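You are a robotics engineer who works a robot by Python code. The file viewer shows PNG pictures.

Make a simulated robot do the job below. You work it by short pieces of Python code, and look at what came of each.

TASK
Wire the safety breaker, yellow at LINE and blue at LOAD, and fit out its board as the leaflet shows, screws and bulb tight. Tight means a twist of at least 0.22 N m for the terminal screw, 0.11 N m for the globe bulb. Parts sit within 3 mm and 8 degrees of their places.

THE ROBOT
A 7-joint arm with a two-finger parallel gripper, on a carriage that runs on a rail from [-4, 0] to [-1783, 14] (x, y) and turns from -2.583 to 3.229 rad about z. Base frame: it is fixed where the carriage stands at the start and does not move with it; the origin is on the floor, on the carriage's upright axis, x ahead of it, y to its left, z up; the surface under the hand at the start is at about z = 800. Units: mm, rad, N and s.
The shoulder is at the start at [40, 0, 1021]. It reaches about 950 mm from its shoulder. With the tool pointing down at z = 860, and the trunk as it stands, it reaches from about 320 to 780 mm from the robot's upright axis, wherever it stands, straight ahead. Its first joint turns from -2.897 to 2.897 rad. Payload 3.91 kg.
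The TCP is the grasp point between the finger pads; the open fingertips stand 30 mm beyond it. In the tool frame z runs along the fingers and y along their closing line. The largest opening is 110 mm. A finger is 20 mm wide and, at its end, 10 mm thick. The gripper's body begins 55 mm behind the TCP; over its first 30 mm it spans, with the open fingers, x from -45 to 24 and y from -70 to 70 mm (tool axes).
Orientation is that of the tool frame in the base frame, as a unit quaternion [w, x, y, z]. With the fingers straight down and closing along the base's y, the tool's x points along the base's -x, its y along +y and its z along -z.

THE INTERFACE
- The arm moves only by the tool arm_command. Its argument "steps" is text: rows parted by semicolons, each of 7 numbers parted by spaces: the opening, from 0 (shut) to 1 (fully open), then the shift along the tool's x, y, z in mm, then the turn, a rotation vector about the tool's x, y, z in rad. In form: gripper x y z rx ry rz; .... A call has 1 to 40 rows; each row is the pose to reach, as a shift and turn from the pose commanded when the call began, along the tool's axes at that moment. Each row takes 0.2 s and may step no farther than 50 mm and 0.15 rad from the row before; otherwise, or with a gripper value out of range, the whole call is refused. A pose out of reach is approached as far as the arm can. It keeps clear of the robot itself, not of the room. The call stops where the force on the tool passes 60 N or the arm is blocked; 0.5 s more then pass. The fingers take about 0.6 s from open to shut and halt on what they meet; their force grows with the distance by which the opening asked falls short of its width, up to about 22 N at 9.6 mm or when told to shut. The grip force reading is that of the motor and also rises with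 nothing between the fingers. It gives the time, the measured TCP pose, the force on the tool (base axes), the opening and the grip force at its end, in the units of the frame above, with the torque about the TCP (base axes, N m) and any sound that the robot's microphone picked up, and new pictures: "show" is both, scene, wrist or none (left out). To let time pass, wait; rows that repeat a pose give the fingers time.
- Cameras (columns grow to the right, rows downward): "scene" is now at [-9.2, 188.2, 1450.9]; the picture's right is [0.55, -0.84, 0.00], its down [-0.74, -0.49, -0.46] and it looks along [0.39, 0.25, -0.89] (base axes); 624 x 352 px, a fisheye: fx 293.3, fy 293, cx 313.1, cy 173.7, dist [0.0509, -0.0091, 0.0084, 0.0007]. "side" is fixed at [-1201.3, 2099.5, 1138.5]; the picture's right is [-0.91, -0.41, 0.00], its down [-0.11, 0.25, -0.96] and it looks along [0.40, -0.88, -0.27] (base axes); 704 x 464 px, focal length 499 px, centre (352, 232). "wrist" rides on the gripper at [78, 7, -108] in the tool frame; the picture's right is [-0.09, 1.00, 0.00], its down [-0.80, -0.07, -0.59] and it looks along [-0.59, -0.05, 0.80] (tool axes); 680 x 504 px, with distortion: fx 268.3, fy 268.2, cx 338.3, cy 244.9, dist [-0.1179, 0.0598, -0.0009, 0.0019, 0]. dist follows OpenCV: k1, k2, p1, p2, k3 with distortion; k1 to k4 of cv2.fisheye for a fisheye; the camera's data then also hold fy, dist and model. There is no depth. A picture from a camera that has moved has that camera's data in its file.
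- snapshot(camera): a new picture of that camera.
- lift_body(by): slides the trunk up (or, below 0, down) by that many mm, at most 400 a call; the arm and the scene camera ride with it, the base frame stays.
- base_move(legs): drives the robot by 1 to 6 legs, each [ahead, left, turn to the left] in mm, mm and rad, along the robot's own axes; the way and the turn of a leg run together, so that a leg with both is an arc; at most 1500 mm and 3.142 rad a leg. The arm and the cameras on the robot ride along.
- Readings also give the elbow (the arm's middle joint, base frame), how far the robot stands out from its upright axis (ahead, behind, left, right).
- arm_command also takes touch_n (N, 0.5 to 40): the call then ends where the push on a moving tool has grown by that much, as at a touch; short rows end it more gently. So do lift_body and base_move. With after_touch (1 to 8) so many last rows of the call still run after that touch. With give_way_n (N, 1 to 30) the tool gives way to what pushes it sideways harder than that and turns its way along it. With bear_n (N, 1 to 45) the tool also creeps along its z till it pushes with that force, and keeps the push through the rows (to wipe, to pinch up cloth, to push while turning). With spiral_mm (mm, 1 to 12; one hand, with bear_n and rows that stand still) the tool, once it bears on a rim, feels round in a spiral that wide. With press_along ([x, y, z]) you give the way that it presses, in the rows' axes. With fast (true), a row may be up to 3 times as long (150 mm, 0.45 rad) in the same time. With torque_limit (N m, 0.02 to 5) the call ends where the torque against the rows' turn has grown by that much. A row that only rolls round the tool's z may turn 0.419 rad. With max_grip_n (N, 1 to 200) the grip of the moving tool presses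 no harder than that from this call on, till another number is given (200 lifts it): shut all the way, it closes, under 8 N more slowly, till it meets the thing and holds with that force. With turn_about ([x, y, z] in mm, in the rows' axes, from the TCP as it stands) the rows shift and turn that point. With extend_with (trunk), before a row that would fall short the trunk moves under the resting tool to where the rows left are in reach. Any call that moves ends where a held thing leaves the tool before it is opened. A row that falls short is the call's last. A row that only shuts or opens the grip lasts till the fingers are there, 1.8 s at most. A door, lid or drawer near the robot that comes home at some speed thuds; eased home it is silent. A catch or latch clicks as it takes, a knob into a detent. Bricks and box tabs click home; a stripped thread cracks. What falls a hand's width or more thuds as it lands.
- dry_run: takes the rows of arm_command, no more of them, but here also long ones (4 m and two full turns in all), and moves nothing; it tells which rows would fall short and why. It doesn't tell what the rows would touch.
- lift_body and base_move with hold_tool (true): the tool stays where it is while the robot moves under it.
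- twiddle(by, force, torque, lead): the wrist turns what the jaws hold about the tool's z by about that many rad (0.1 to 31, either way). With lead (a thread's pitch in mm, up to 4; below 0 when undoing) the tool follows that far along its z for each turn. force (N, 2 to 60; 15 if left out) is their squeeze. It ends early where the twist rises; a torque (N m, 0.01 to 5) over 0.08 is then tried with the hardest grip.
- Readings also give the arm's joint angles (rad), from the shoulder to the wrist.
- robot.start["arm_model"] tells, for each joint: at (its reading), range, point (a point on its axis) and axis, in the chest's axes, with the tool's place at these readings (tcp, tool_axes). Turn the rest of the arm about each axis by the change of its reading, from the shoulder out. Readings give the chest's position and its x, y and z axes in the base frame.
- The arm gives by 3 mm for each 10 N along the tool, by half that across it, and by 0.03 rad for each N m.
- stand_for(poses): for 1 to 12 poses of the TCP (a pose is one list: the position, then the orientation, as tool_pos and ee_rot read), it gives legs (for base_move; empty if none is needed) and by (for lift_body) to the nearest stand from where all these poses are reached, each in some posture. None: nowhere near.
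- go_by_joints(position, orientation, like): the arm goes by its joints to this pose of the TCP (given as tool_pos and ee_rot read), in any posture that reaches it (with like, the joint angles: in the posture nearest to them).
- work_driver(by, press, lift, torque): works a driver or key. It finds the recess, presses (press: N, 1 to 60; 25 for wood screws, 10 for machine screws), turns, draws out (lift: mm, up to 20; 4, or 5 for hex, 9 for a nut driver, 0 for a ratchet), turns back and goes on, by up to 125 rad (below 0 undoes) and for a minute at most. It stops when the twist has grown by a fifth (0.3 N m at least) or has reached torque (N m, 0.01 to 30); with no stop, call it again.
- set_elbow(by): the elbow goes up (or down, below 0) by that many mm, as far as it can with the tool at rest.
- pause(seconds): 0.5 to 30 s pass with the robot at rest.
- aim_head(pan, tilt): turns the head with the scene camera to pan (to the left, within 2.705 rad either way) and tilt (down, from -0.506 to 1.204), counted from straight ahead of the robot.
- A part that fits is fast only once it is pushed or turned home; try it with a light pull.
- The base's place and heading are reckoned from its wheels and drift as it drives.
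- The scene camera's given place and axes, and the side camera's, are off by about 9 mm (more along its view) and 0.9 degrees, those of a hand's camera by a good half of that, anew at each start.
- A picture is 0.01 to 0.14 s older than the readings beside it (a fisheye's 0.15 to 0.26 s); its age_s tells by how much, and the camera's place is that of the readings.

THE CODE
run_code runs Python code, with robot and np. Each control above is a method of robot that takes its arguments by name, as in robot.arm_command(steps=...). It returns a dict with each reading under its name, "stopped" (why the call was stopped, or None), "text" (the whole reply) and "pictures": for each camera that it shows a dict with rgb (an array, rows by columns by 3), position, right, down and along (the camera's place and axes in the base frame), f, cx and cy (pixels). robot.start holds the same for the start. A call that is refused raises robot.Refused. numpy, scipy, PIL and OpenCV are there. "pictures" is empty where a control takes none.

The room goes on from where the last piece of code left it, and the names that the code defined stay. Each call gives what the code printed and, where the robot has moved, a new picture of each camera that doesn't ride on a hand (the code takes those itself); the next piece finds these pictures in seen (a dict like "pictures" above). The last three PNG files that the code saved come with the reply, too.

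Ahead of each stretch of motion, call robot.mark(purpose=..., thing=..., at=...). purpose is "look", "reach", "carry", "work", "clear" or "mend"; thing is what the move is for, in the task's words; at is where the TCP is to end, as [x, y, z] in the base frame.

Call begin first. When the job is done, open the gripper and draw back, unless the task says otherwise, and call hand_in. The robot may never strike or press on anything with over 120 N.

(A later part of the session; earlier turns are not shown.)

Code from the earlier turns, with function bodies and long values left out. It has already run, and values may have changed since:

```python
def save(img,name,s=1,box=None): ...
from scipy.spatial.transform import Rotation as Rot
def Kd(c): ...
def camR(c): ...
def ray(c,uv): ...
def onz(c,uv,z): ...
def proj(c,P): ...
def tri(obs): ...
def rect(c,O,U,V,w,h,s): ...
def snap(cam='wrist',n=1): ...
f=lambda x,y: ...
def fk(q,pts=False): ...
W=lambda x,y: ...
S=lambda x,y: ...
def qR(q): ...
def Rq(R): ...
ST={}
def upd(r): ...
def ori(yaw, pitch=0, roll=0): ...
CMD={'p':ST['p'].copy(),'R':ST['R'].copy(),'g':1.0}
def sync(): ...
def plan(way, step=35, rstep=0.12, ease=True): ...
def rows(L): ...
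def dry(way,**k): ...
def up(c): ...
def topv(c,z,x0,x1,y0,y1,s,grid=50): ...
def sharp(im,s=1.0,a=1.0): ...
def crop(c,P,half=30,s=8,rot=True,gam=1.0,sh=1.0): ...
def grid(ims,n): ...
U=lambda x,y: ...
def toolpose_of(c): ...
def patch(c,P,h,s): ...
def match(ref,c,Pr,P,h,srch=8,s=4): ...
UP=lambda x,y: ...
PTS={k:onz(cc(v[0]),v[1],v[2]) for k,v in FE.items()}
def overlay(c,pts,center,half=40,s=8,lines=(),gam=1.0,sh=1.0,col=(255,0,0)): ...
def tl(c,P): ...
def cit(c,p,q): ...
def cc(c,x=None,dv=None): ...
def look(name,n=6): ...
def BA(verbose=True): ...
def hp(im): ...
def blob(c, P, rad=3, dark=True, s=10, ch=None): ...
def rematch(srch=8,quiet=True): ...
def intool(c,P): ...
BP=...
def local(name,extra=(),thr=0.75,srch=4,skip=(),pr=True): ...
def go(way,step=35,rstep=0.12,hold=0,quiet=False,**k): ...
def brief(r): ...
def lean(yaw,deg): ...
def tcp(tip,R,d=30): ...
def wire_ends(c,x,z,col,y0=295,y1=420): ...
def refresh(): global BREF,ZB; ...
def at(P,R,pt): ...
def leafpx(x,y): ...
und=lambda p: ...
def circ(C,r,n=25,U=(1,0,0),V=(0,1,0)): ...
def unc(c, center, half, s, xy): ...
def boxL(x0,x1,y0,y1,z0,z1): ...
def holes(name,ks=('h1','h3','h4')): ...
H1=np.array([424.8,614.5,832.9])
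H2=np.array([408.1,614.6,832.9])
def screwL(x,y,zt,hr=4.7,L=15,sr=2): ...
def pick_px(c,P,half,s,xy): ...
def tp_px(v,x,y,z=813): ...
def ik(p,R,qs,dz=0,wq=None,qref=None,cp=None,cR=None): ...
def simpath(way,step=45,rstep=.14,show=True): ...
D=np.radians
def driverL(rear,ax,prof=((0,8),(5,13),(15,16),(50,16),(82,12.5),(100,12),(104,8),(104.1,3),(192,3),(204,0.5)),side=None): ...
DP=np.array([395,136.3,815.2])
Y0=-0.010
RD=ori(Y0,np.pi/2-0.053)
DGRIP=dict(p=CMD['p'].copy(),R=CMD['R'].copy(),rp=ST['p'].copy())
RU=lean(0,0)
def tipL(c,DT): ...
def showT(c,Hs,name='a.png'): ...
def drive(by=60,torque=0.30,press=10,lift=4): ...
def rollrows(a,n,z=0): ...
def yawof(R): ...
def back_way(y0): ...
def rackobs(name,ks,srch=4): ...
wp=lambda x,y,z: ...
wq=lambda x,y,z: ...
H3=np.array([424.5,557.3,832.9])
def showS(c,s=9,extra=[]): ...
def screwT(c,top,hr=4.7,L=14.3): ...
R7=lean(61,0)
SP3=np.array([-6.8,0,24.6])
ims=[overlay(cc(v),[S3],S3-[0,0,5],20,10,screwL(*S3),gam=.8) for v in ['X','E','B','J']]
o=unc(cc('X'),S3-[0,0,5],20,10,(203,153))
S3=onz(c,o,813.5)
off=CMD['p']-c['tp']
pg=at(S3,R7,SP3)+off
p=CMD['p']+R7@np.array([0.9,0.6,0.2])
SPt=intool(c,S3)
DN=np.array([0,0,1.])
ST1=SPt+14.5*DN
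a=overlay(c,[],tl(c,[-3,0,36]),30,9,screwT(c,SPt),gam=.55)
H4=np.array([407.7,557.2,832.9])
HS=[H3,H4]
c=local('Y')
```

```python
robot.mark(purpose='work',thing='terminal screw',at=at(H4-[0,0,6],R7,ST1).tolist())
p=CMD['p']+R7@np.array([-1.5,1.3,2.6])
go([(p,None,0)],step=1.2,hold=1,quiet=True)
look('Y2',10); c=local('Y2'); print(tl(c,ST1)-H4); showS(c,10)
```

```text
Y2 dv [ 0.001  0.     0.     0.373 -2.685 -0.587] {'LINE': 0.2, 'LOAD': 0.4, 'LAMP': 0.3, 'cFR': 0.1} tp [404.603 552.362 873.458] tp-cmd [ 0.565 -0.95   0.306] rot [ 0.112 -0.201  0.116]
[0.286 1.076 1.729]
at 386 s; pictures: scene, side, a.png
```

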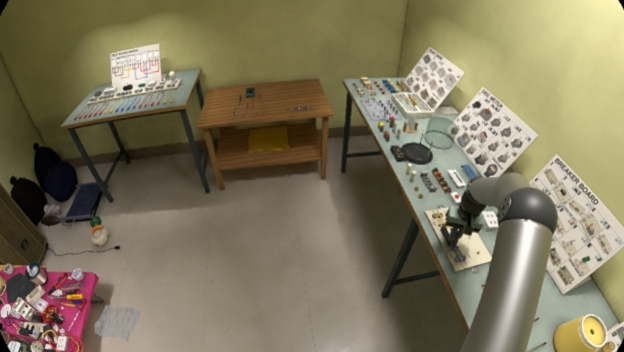

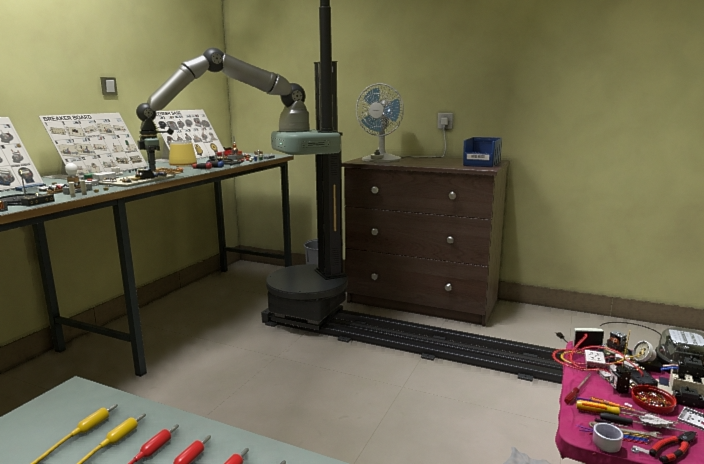

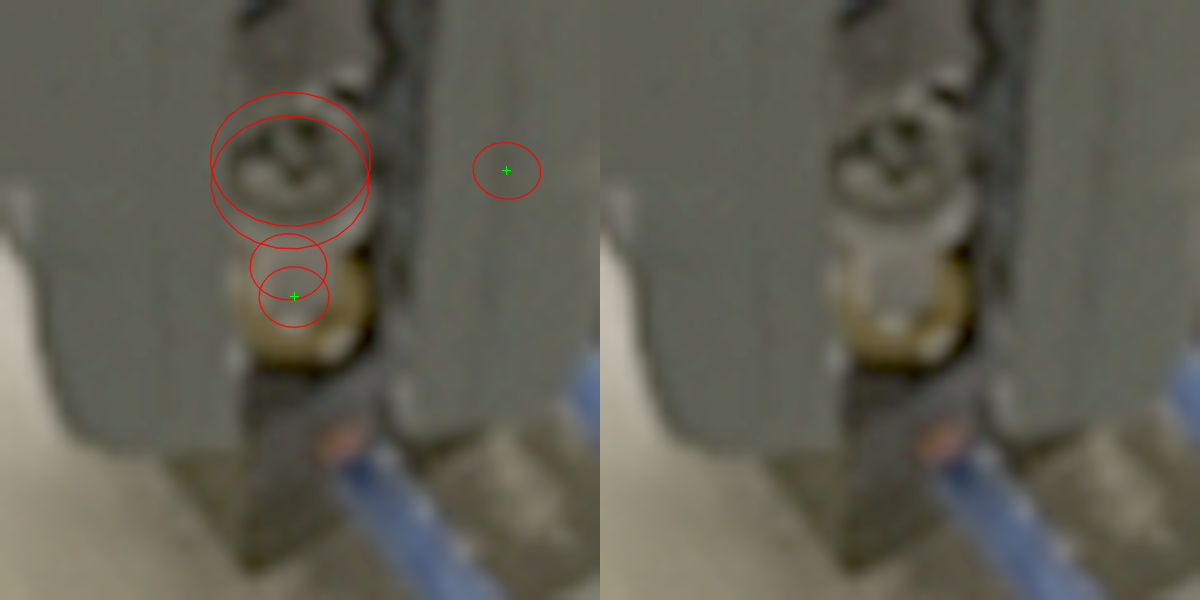

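```python
p=CMD['p']+R7@np.array([0.15,-0.15,0])
r=go([(p+[0,0,-11],None,0)],step=1.1,touch_n=2.5)
look('Y3',8); c=local('Y3'); print(tl(c,ST1)-H4); showS(c,8)
```

```text
t 387.6 p [404.4, 552.9, 868.7] F [-0.4, -0.3, 0.1] T [-0.01, -0.04, 0.0] w 7.9 ff 21.7 q [-0.04  1.08  0.09  1.23 -0.11  0.84 -0.05] chz 1138.4
  > stopped in row 7: the force on the tool changed by as much as was asked; the commanded pose now lies on the row's line, as far along as the tool got
  err [ 0.339 -0.329  0.008] [ 0.001 -0.002  0.002]
Y3 dv [ 0.002  0.001 -0.    -1.026 -1.707 -0.228] {'LINE': 0.3, 'LOAD': 0.3, 'LAMP': 0.4, 'cFR': 0.1} tp [404.737 552.329 869.022] tp-cmd [ 0.676 -0.901  0.33 ] rot [ 0.079 -0.156  0.132]
[ 0.388  1.022 -2.713]
at 388 s; pictures: scene, side, a.png
```

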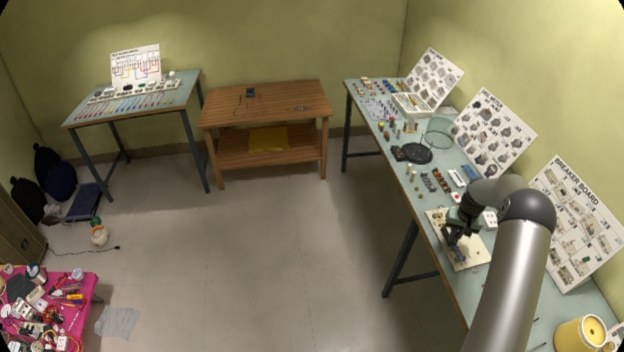

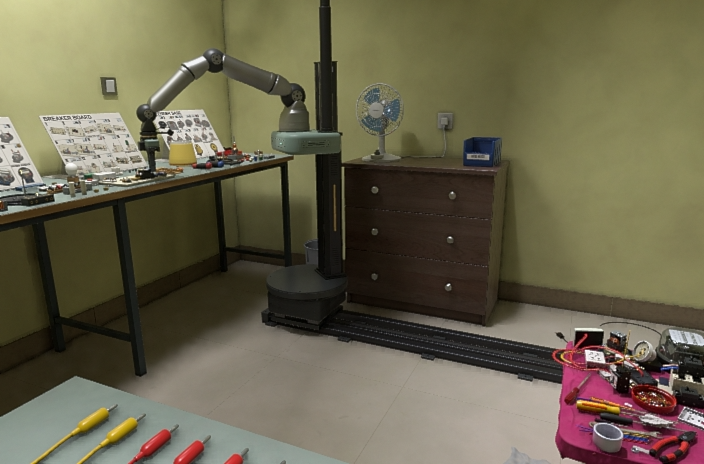

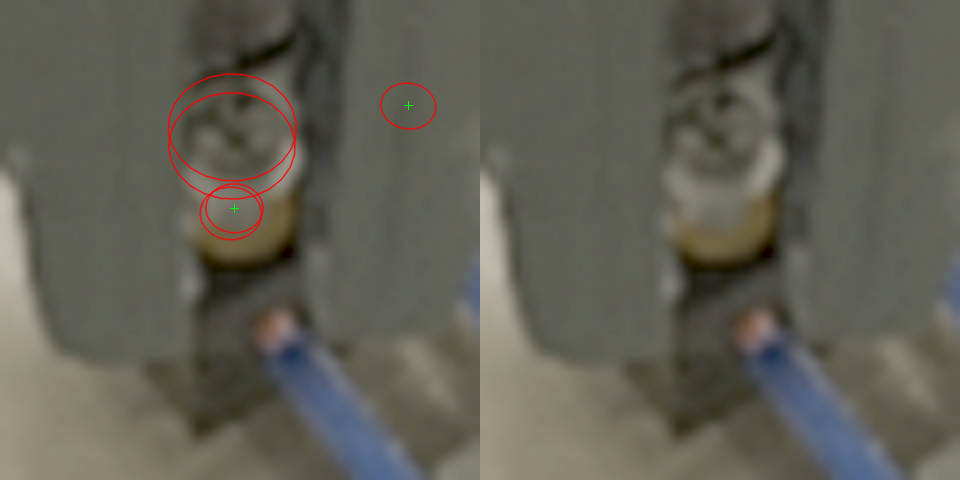

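```python
robot.mark(purpose='clear',thing='terminal screw',at=(CMD['p']+[0,-5,45]).tolist())
go([(CMD['p']+R7@np.array([0.8,0,-0.2]),None,0),(None,None,0.115),(None,None,0.115)],quiet=True)
go([(CMD['p']+[0,-0.4,16],None,0.115),(CMD['p']+[2,-6,45],None,0.4)],step=12,quiet=True)
look('Y4',8); c=local('Y4')
save(np.hstack([overlay(c,[],H3+[-8,0,4],30,9,screwL(H3[0],H3[1],841.4,L=8.5)+screwL(H4[0],H4[1],841.4,L=8.5),gam=.6),crop(c,H3+[-8,0,4],30,9,gam=.6)]),'a.png')
wy=[((430,330,960),ori(0.35,0.1),0.5),((465,145,922),ori(Y0,D(16)),0.5)]
dry(wy+[((440,136,865),ori(Y0,D(58)),0.47),((413,136.3,843),ori(Y0,D(76)),0.44),((388,136.3,828),RD,0.42),((382,136.3,818),RD,0.42),(DP,RD,.42)],step=40)
```

```text
Y4 dv [ 0.001 -0.    -0.001  0.684 -0.872 -0.135] {'LOAD': 0.4, 'LAMP': 0.4, 'LIGHT': 0.1, 'cFR': 0.2, 'cFL': 0.4} tp [406.217 544.889 914.519] tp-cmd [ 0.546 -1.642  0.627] rot [ 0.13  -0.247  0.081]
25 every row is in reach
at 390 s; pictures: scene, side, a.png
```

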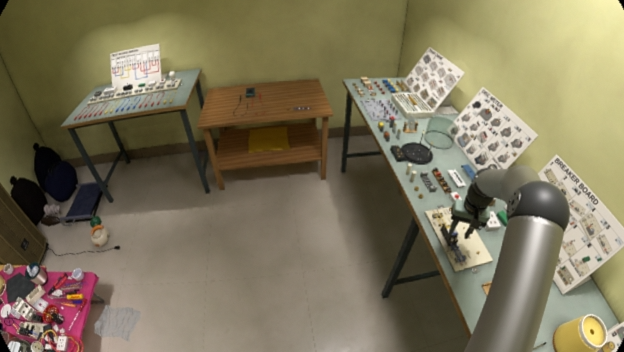

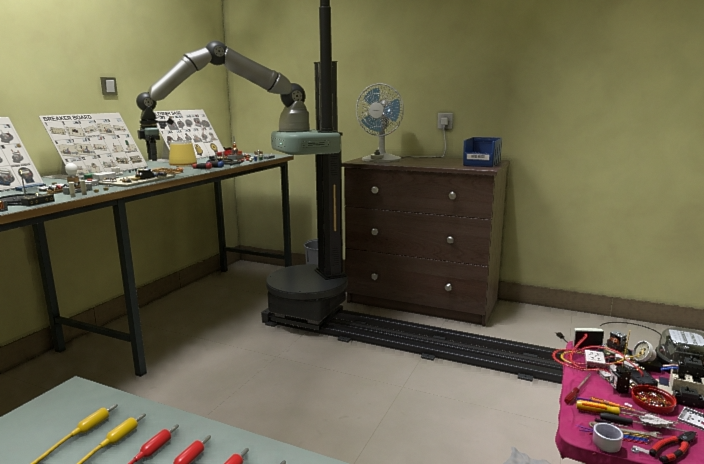

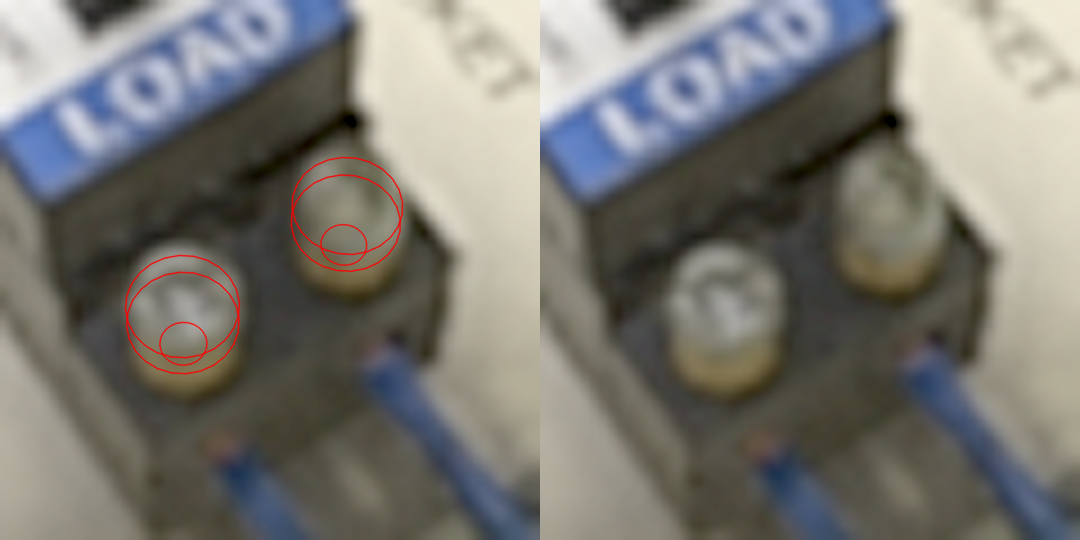

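```python
a=overlay(cc('M4'),[],H1+[-8,0,4],30,9,screwL(H1[0],H1[1],841.4,L=8.5)+screwL(H2[0],H2[1],841.4,L=8.5),gam=.6)
robot.mark(purpose='reach',thing='screwdriver',at=DP.tolist())
go(wy,step=40)
c=look('Z'); print(c['tp']-CMD['p'])
DAX=RD[:,2]; REAR=DP-20.5*DAX
save(np.hstack([np.pad(a,((0,360),(0,0),(0,0))),overlay(c,[],REAR+105*DAX,150,3,driverL(REAR,DAX,side=c['position']),gam=.8)]),'a.png')
```

```text
t 392.3 p [463.0, 142.6, 923.3] F [0.3, -0.2, -0.5] T [0.01, 0.02, 0.0] w 54.6 ff 0.1 q [ 0.42  0.56 -0.17  2.22  0.09  0.1   0.22] chz 1138.5
  err [-2.  -2.4  1.3] [0.007 0.    0.001]
[-0.058 -1.541  0.655]
at 392 s; pictures: scene, side, a.png
```

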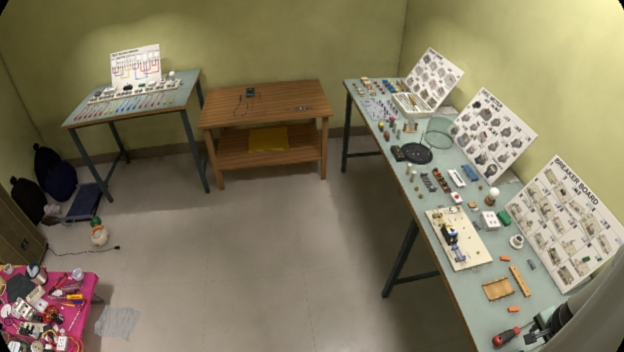

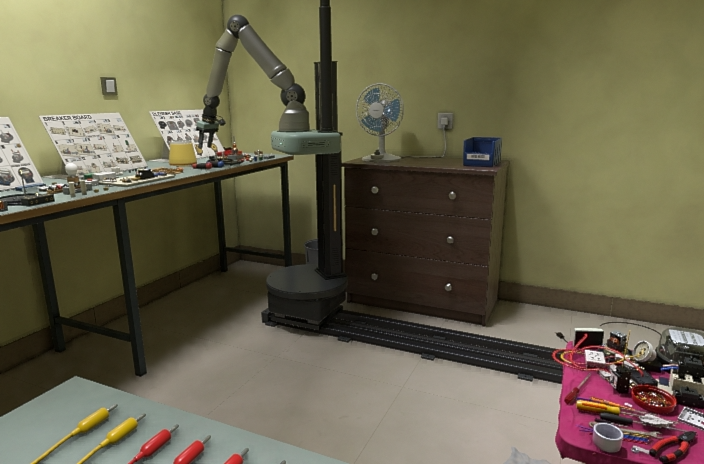

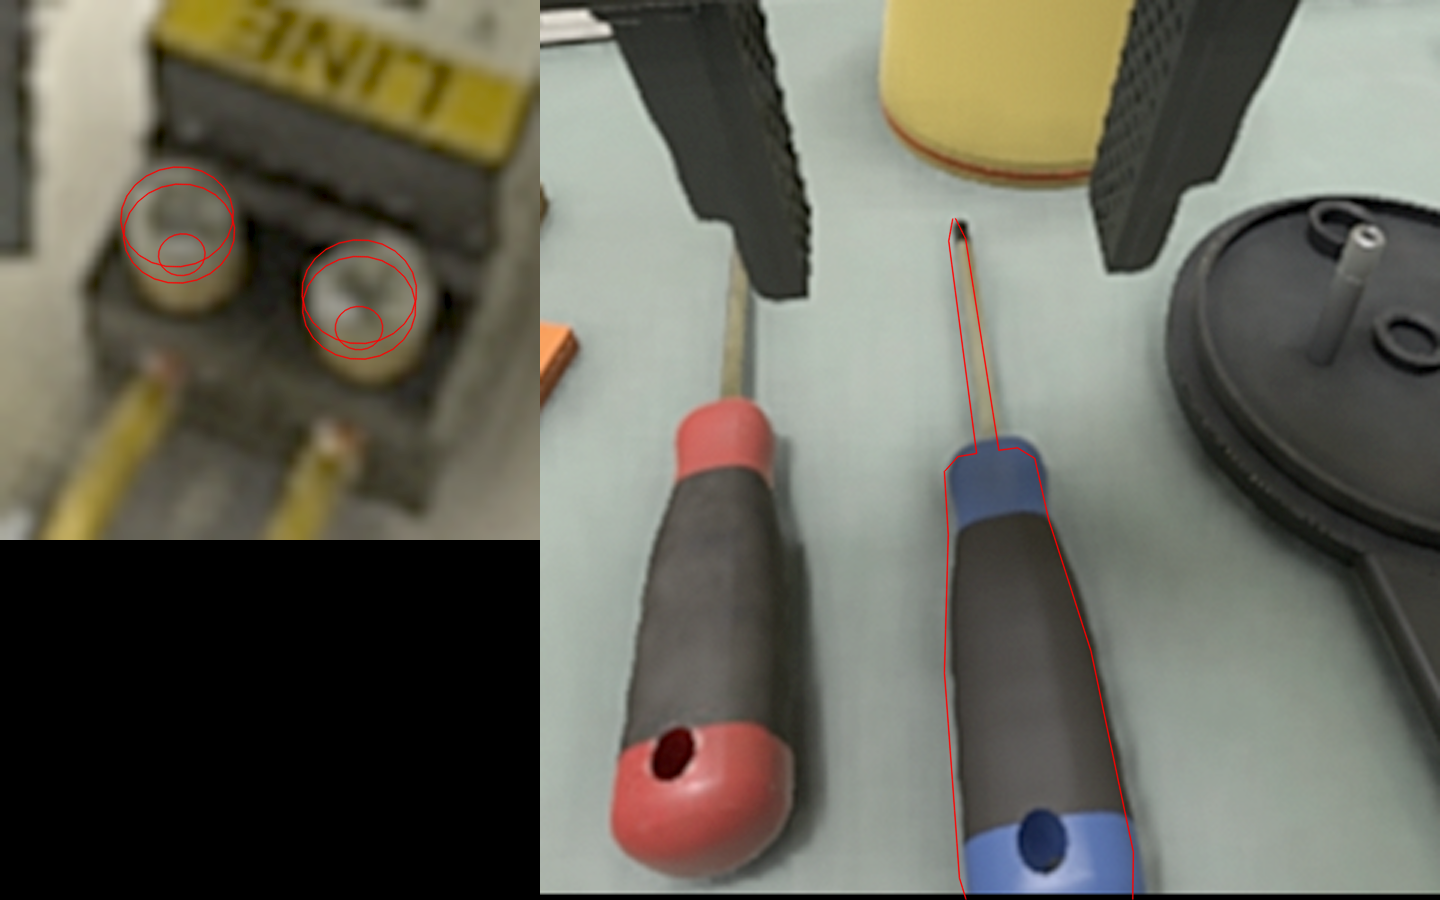

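```python
go([((440,136,865),ori(Y0,D(58)),0.47),((413,136.3,843),ori(Y0,D(76)),0.44),((388,136.3,828),RD,0.42),((384,136.3,818),RD,0.42)],step=25,rstep=.1,hold=1)
c=look('Z2'); e=((c['tp']-CMD['p'])+(ST['p']-CMD['p']))/2; print(e)
tgt=np.array([396.5,135.3,814.9])-e
r=go([(tgt+[-9,0,0.5],RD,0.42),(tgt,RD,0.42)],step=5,touch_n=5)
r=go([(None,None,0)],hold=1)
```

```text
t 395.8 p [383.9, 135.0, 817.4] F [-0.5, 0.7, 0.4] T [0.02, 0.01, 0.0] w 46.2 ff 0.2 q [-0.06  1.48 -0.18  2.36  0.92 -1.83  0.65] chz 1126.4
  err [-0.1 -1.3 -0.6] [-0.    -0.005  0.002]
[-0.152 -1.102 -0.914]
t 396.9 p [397.1, 136.4, 816.6] F [-0.2, 0.6, 0.1] T [-0.02, 0.0, 0.0] w 46.2 ff 0.1 q [-0.1   1.53 -0.22  2.29  0.92 -1.76  0.67] chz 1144.9
  err [ 0.448 -0.002  0.786] [-0.    -0.003  0.002]
t 397.7 p [397.1, 136.3, 816.3] F [-0.6, 0.5, -0.1] T [-0.01, 0.02, 0.0] w 33.3 ff 21.2 q [-0.1   1.53 -0.22  2.29  0.92 -1.76  0.67] chz 1144.9
  > mean force: [-0.09, 0.08, 0.1]
  err [ 0.448 -0.102  0.486] [-0.    -0.005  0.002]
at 398 s; pictures: scene, side
```

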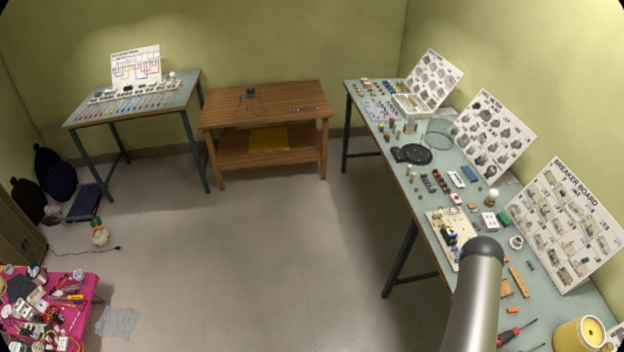

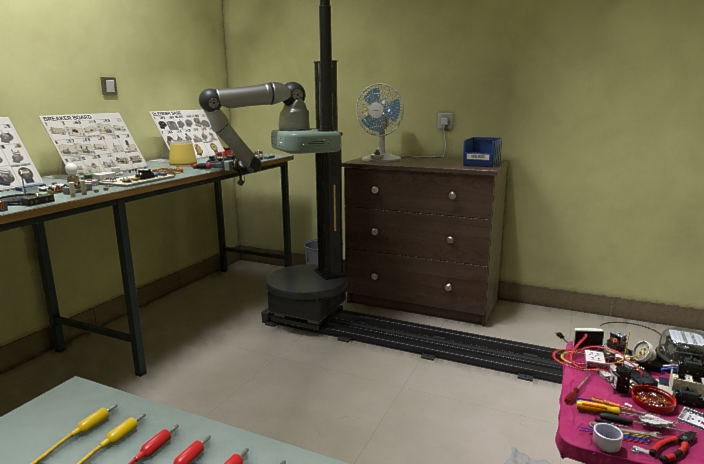

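```python
robot.mark(purpose='carry',thing='screwdriver',at=[424.5,557.3,1030])
wy=[((393,136,835),RD,0),((392,150,872),RD,0),((400,280,905),ori(0,D(84)),0),((420,420,1025),ori(0,D(45)),0),((426,545,1068),ori(0,D(6)),0),((424.5,556.5,1058),RU,0),((424.5,557.3,1045),RU,0)]
dry(wy,step=35,rstep=.1)
go(wy[:1],step=10,quiet=True); go(wy[1:],step=35,rstep=.1,quiet=True)
go([((424.5,557.3,1032),RU,0)],step=4)
look('a1',12); c=local('a1'); DT=np.array([0,0,181.5]); print(tl(c,DT)-H3)
save(np.hstack([overlay(c,[H3+[0,0,9],H4+[0,0,9],tl(c,DT)],tl(c,DT),18,16,tipL(c,DT),gam=.8),crop(c,tl(c,DT),18,16,gam=.8),crop(c,tl(c,[0,0,25]),72,4,gam=.5)]),'a.png')
```

```text
24 every row is in reach
t 404.6 p [425.4, 557.0, 1032.5] F [0.1, -0.3, -0.5] T [0.01, -0.05, 0.0] w 31.8 ff 21.6 q [ 0.28  0.99  0.71  1.12  2.52 -1.23 -1.89] chz 1143.6
  err [ 0.9 -0.3  0.5] [-0.    -0.004 -0.003]
a1 dv [ 0.     0.001 -0.    -0.762  0.384 -0.726] {'LINE': 0.0, 'LOAD': 0.0, 'LAMP': 0.1, 'LIGHT': 0.1, 'FUSE': 0.0, 'cFR': 0.2, 'cFL': 0.1} tp [ 425.715  556.458 1032.957] tp-cmd [ 1.215 -0.842  0.957] rot [-0.007 -0.23  -0.228]
[ 1.944 -0.866 18.559]
at 405 s; pictures: scene, side, a.png
```

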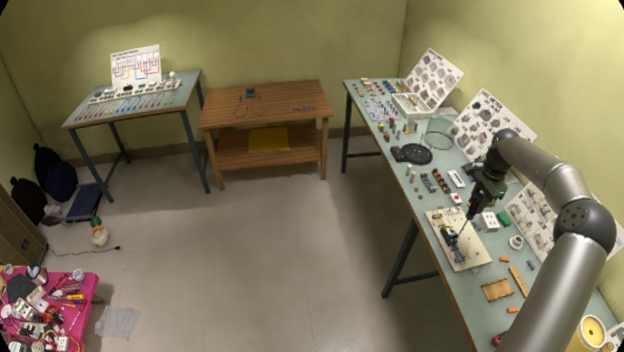

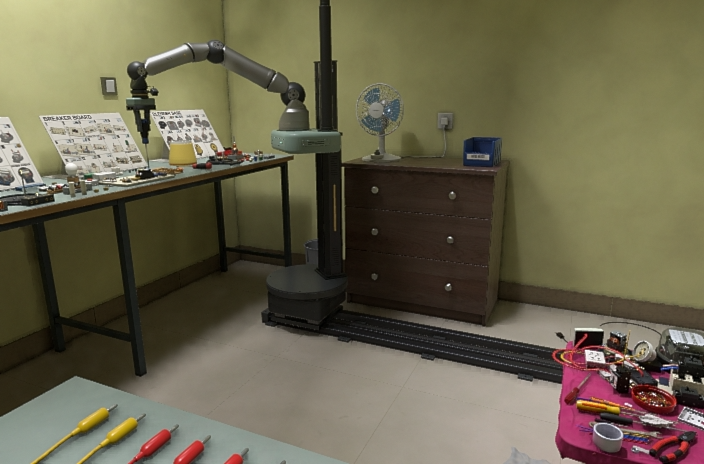

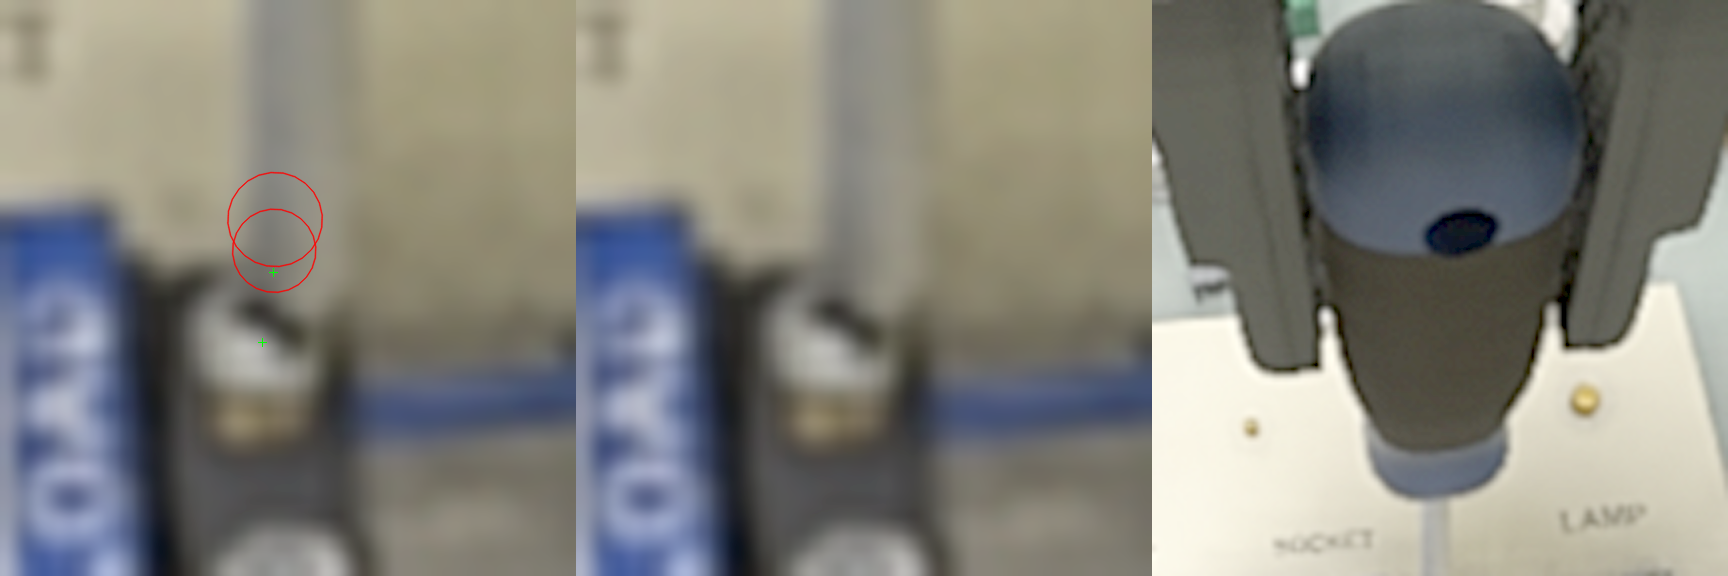

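```python
DT=np.array([2.1,-1.3,182.5])
robot.mark(purpose='work',thing='terminal screw',at=[426.5,558.6,1022])
go([(CMD['p']+[0.3,2.0,-2.5],None,0)],step=1.6,quiet=True)
look('a2',10); c=local('a2'); e=tl(c,DT)-H3; print(e); showT(c,HS,'b.png')
assert np.hypot(e[0],e[1])<1.6
r=drive()
look('a3',8); c=local('a3'); print(tl(c,DT)-H3); showT(c,HS)
```

```text
a2 dv [ 0.001 -0.001  0.002  1.029  0.958  0.747] {'LINE': 0.1, 'LOAD': 0.1, 'LAMP': 0.2, 'LIGHT': 0.1, 'FUSE': 0.1, 'cFR': 0.0, 'cFL': 0.1} tp [ 426.128  559.552 1029.542] tp-cmd [1.328 0.252 0.042] rot [ 0.034 -0.219 -0.232]
[ 0.215  1.076 14.135]
t 465.2 p [425.3, 557.4, 1025.8] F [-0.3, 0.4, -0.2] T [0.0, -0.01, 0.0] w 31.7 ff 21.6 q [ 0.26  0.98  0.65  1.12  2.58 -1.2   2.26] chz 1143.3
  > turned: 18.291
stopped: None dt 59.69999999999999
a3 dv [-0.     0.001 -0.    -0.652 -0.646  1.005] {'LOAD': 0.1, 'LAMP': 0.2, 'SOCKET': 0.1, 'LIGHT': 0.1, 'FUSE': 0.4, 'cFR': 0.2} tp [ 424.528  557.588 1026.162] tp-cmd [-0.772  0.188  0.362] rot [ 0.07  -0.092 -0.077]
[ 0.153  1.124 10.747]
at 465 s; pictures: scene, side, b.png, a.png
```

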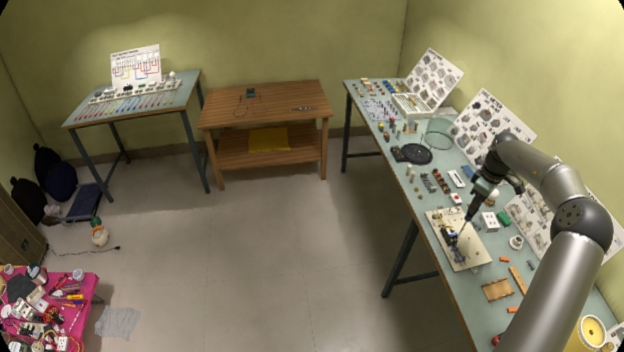

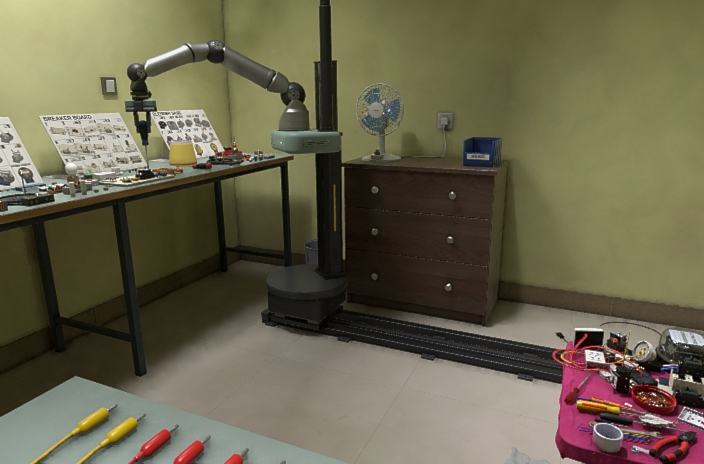

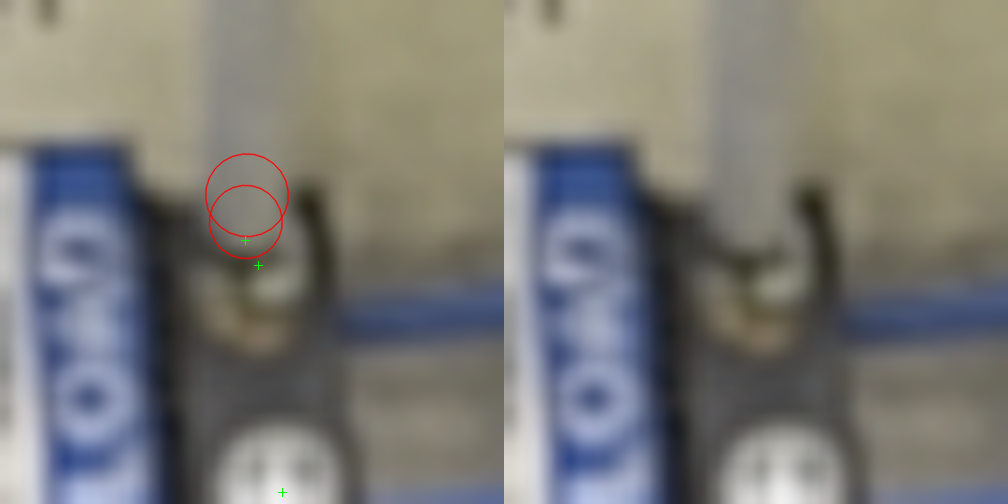

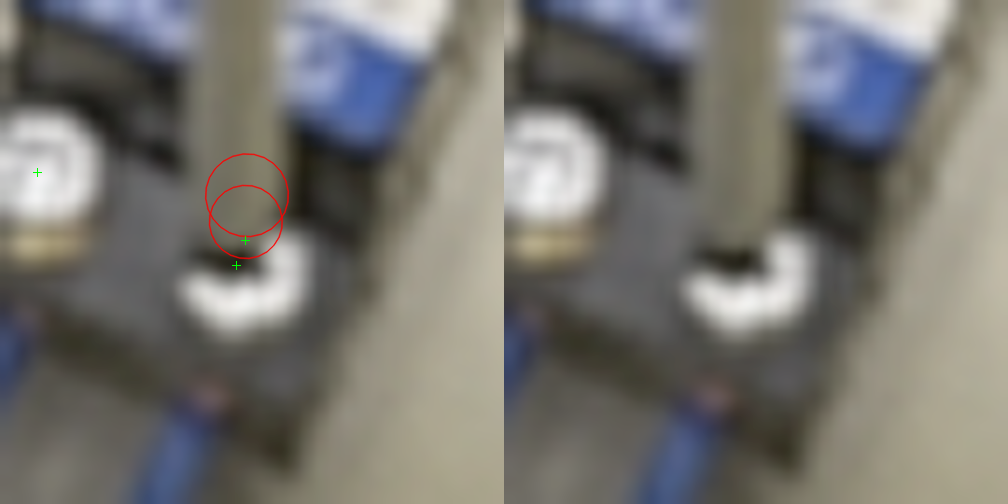

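```python
DT=np.array([2.3,-0.4,182.5])
r=drive()
look('a4',8); c=local('a4'); print(tl(c,DT)-H3); showT(c,HS)
```

```text
t 487.0 p [424.7, 557.5, 1019.4] F [0.2, 0.2, -0.5] T [0.05, 0.04, 0.01] w 31.7 ff 22.0 q [ 0.38  1.12  0.99  1.1   2.26 -1.34  0.25] chz 1140.2
  > heard: pop
  > turned: 7.069
  > stopped: the twist has grown
stopped: the twist has grown dt 21.80000000000001
a4 dv [-0.001  0.     0.    -0.111 -0.554  0.522] {'LINE': 0.2, 'LAMP': 0.2, 'SOCKET': 0.1, 'LIGHT': 0.1} tp [ 425.747  556.464 1019.543] tp-cmd [ 1.047 -1.036  0.143] rot [-0.173  0.2   -0.003]
[-0.502 -1.114  4.136]
at 487 s; pictures: scene, side, a.png
```

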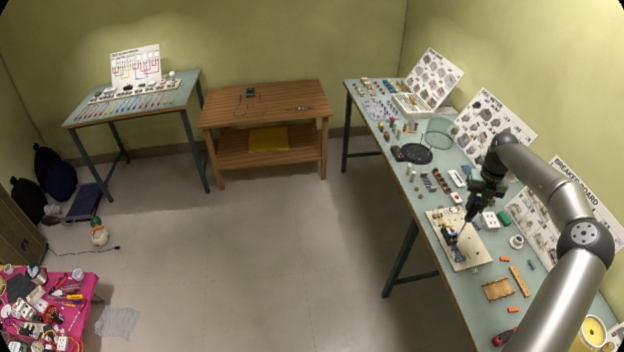

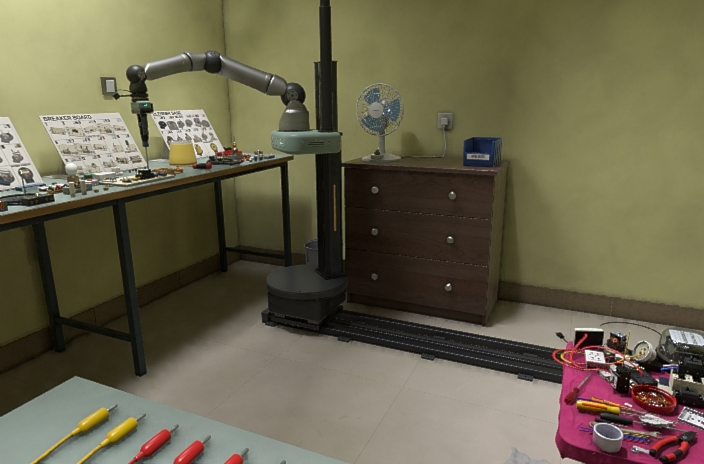

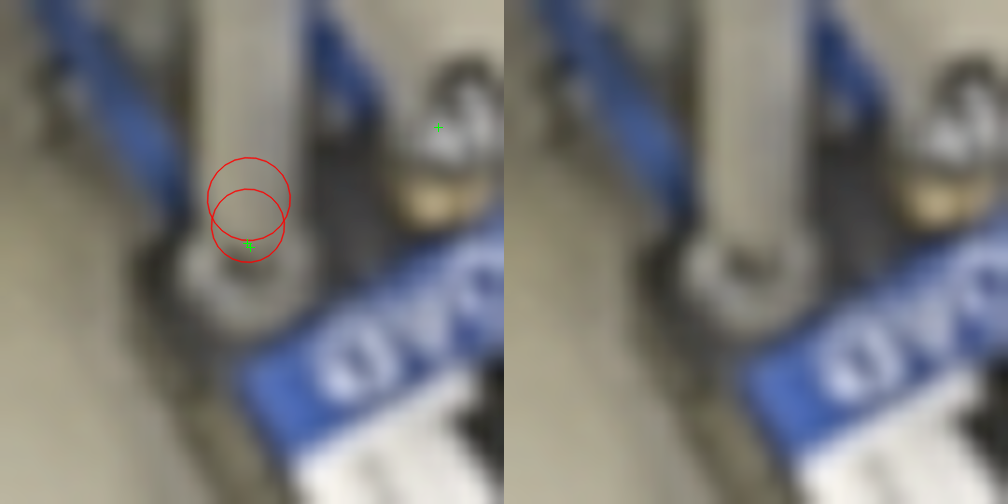

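```python
def check_twist():
    r=upd(robot.arm_command(steps='; '.join(['0 0 0 0 0 0 0']*4),bear_n=10)); brief(r)
    r=upd(robot.arm_command(steps=rollrows(0.45,30),bear_n=10,torque_limit=0.28,turn_about=DT.tolist())); brief(r); sync()
check_twist()
look('a5',8); c=local('a5'); print(tl(c,DT)-H3)
```

```text
t 487.9 p [424.6, 557.4, 1019.3] F [-0.1, -0.4, 8.4] T [-0.07, 0.04, 0.0] w 31.7 ff 22.6 q [ 0.38  1.12  0.99  1.1   2.26 -1.34  0.25] chz 1140.4
  > mean force: [-0.02, -0.33, 7.54]
t 490.7 p [422.1, 556.8, 1020.0] F [0.0, 0.3, -0.1] T [0.02, 0.0, 0.14] w 31.7 ff 22.3 q [ 0.37  1.11  0.97  1.1   2.28 -1.33  0.38] chz 1140.1
  > stopped in row 11: the torque grew by the amount asked; the commanded pose is now the measured one
a5 dv [-0.002 -0.    -0.     0.052 -1.061  0.064] {'LINE': 0.2, 'LAMP': 0.1, 'SOCKET': 0.0, 'LIGHT': 0.0, 'cFL': 0.1} tp [ 423.964  556.784 1019.633] tp-cmd [ 1.864 -0.016 -0.367] rot [-0.072 -0.018  0.093]
[-1.409 -1.276  4.222]
at 491 s; pictures: scene, side
```

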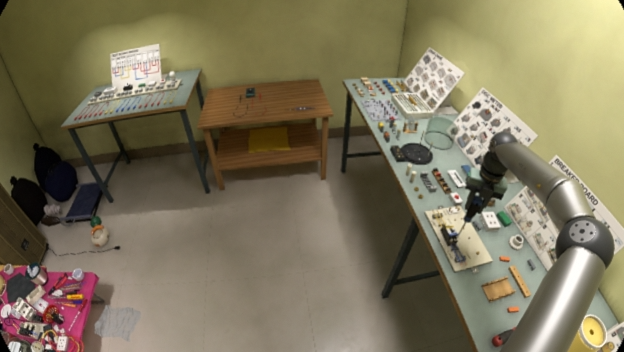

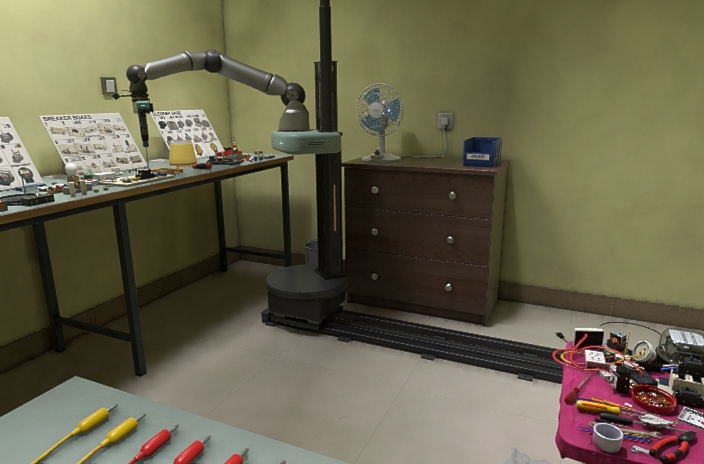

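```python
robot.mark(purpose='work',thing='terminal screw',at=[407.5,557,1022])
Rn=CMD['R']@Rot.from_rotvec([0,0,-0.03]).as_matrix()
e0=tl(c,DT)-H3
go([(CMD['p']+[0.3,0,1],Rn,0),(CMD['p']+[0.3,0,11],Rn,0),(CMD['p']+[-16.3,0.2,11.5],Rn,0),(CMD['p']+[-16.3,0.2,10],Rn,0)],step=6)
look('b1',10); c=local('b1'); print(tl(c,DT)-H4); showT(c,HS)
```

```text
t 492.4 p [408.0, 558.2, 1028.8] F [0.3, 0.0, -1.2] T [0.02, 0.03, -0.03] w 31.7 ff 22.1 q [ 0.37  1.08  0.99  1.16  2.29 -1.33  0.39] chz 1140.3
  err [ 2.2  1.2 -1.2] [ 0.002  0.001 -0.002]
b1 dv [-0.001  0.001 -0.    -0.554 -0.414  0.395] {'LINE': 0.1, 'LAMP': 0.2, 'SOCKET': 0.0} tp [ 408.028  556.514 1029.249] tp-cmd [ 2.228 -0.486 -0.751] rot [-0.003  0.025 -0.183]
[-0.748 -1.194 13.838]
at 492 s; pictures: scene, side, a.png
```

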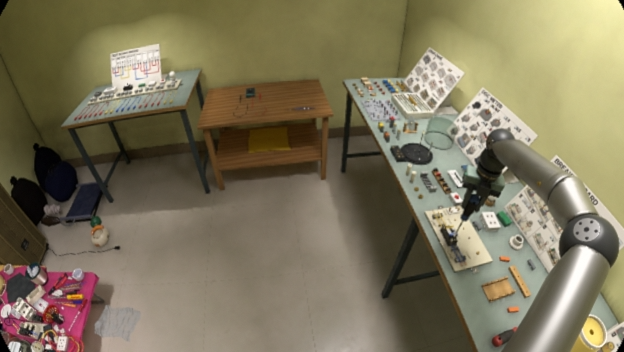

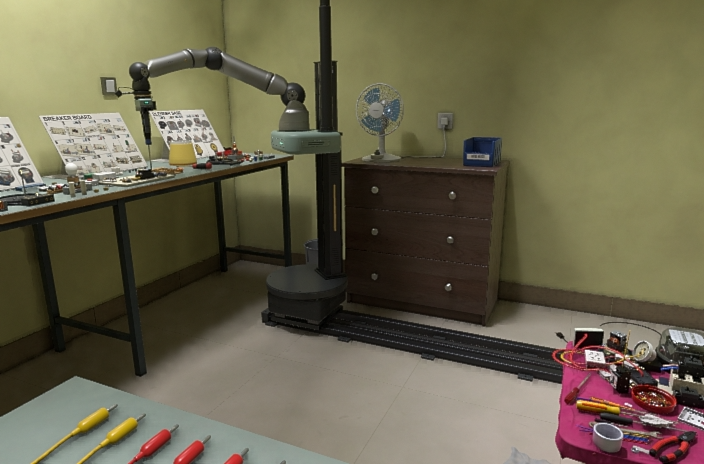

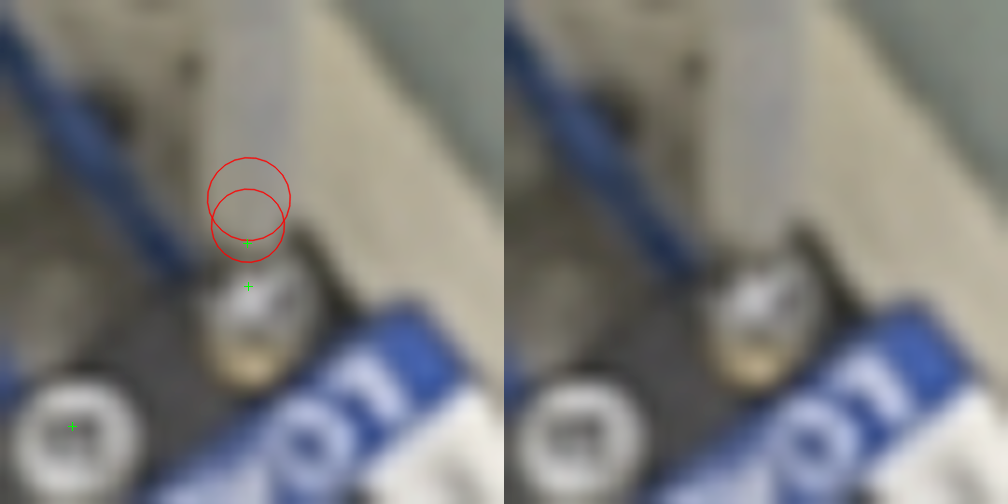

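```python
go([(CMD['p']+CMD['R']@np.array([0.7,-0.3,0]),None,0)],quiet=True)
r=drive()
look('b2',8); c=local('b2'); e=tl(c,DT)-H4; print(e); showT(c,HS,'b.png')
if not r['stopped'] and np.hypot(e[0],e[1])<2.2:
    r=drive()
    look('b3',8); c=local('b3'); print(tl(c,DT)-H4); showT(c,HS)
```

```text
t 542.2 p [407.4, 557.3, 1023.8] F [-0.2, 0.9, -0.5] T [-0.02, -0.02, -0.01] w 31.7 ff 22.4 q [ 0.24  0.94  0.62  1.19  2.61 -1.16  2.31] chz 1143.4
  > turned: 15.324
stopped: None dt 49.400000000000034
b2 dv [ 0.001 -0.     0.001  0.027  0.025  1.441] {'LOAD': 0.1, 'LAMP': 0.3, 'SOCKET': 0.1, 'LIGHT': 0.2, 'FUSE': 0.3, 'cFR': 0.2} tp [ 406.27   557.253 1025.07 ] tp-cmd [-1.13  -0.047  1.27 ] rot [ 0.122 -0.02   0.027]
[-0.924  0.485  9.656]
t 572.3 p [407.6, 557.5, 1019.0] F [0.3, -0.5, -0.1] T [0.03, -0.01, -0.01] w 31.7 ff 21.9 q [ 0.45  1.21  1.22  1.19  2.03 -1.41 -1.55] chz 1144.6
  > turned: 10.071
  > stopped: the twist has grown
stopped: the twist has grown dt 30.09999999999991
b3 dv [-0.002 -0.001 -0.     0.93  -0.805 -0.258] {'LINE': 0.1, 'LOAD': 0.1, 'LAMP': 0.1, 'LIGHT': 0.0, 'FUSE': 0.1, 'cFR': 0.1, 'cFL': 0.2} tp [ 408.148  558.233 1019.738] tp-cmd [0.548 0.733 0.738] rot [ 0.038 -0.065  0.18 ]
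[0.846 0.129 4.326]
at 572 s; pictures: scene, side, b.png, a.png
```

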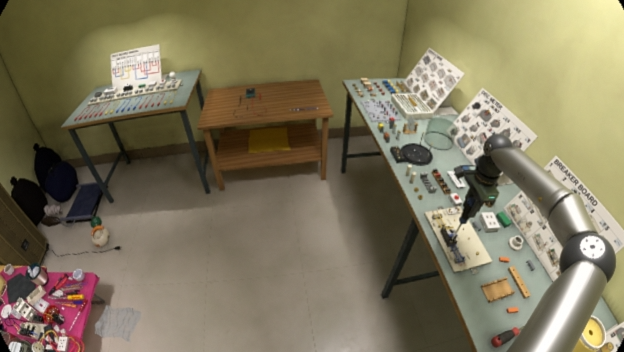

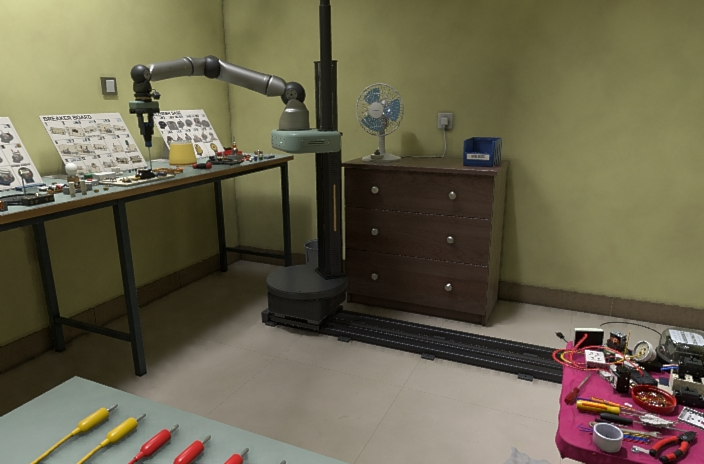

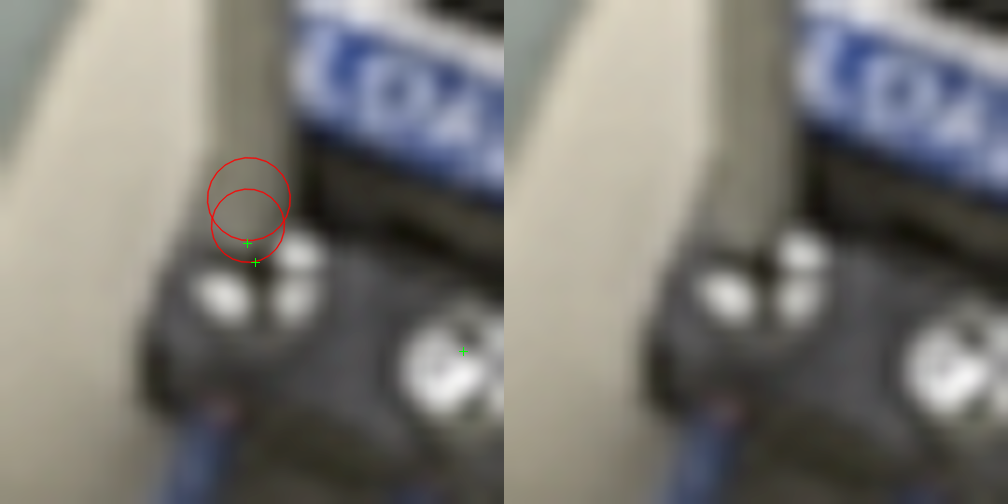

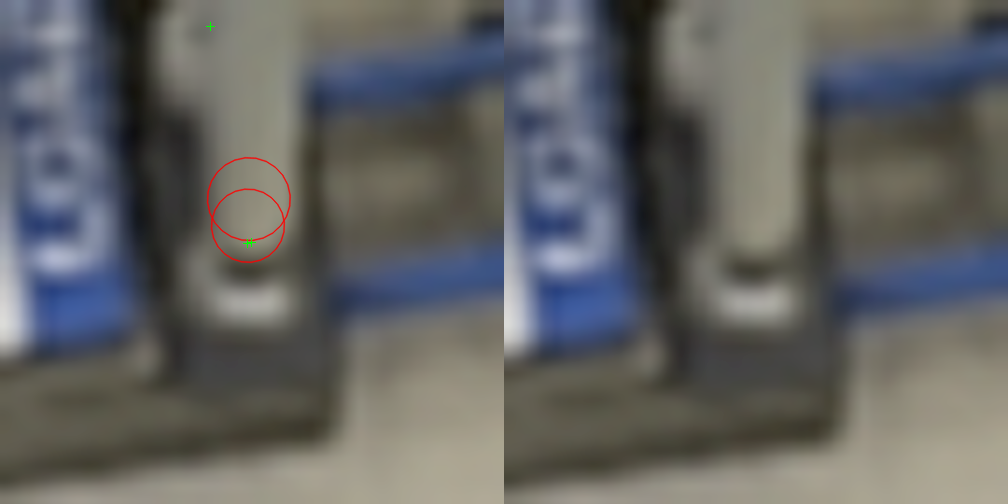

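```python
robot.mark(purpose='carry',thing='screwdriver',at=[396.5,135.5,815])
wy=back_way(yawof(CMD['R'])); wy[2]=((426,540,1068),wy[2][1],0); wy[3]=((420,420,1025),wy[3][1],0)
dry(wy+[(DGRIP['p'],RD,0)],step=40,rstep=.145)
go(wy[:1],step=6,quiet=True); go(wy[1:2],step=25,quiet=True)
look('c1',8); c=local('c1')
r=go(wy[2:],step=35,rstep=.12)
e=ST['p']-CMD['p']
r=go([(np.array([395.8,135.5,824])-e*[.7,.7,0],RD,0),(np.array([396,135.5,812])-e*[.7,.7,0],RD,0)],step=2.5,touch_n=2.5)
```

```text
19 every row is in reach
c1 dv [-0.001  0.     0.001 -0.117 -0.149 -0.416] {'LINE': 0.0, 'LOAD': 0.0, 'LAMP': 0.1, 'SOCKET': 0.1, 'LIGHT': 0.1, 'FUSE': 0.0, 'cFR': 0.1, 'cFL': 0.1} tp [ 411.702  559.23  1069.125] tp-cmd [0.102 1.73  3.125] rot [-0.219  0.012  0.057]
t 578.0 p [393.5, 135.4, 834.6] F [0.4, -0.5, -0.8] T [0.03, 0.05, 0.01] w 31.7 ff 22.2 q [-0.02  1.46 -0.18  2.35  0.87 -1.83  0.62] chz 1144.3
  err [ 0.5 -0.6 -0.4] [-0.003  0.004  0.004]
t 580.5 p [394.3, 136.1, 819.4] F [0.8, 0.7, -0.3] T [0.0, 0.07, -0.02] w 31.7 ff 22.4 q [-0.13  1.54 -0.24  2.3   0.94 -1.73  0.69] chz 1146.2
  > stopped in row 10: the force on the tool changed by as much as was asked; the commanded pose now lies on the row's line, as far along as the tool got
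  err [-1.226  0.18  -0.02 ] [-0.003  0.005  0.002]
at 580 s; pictures: scene, side
```

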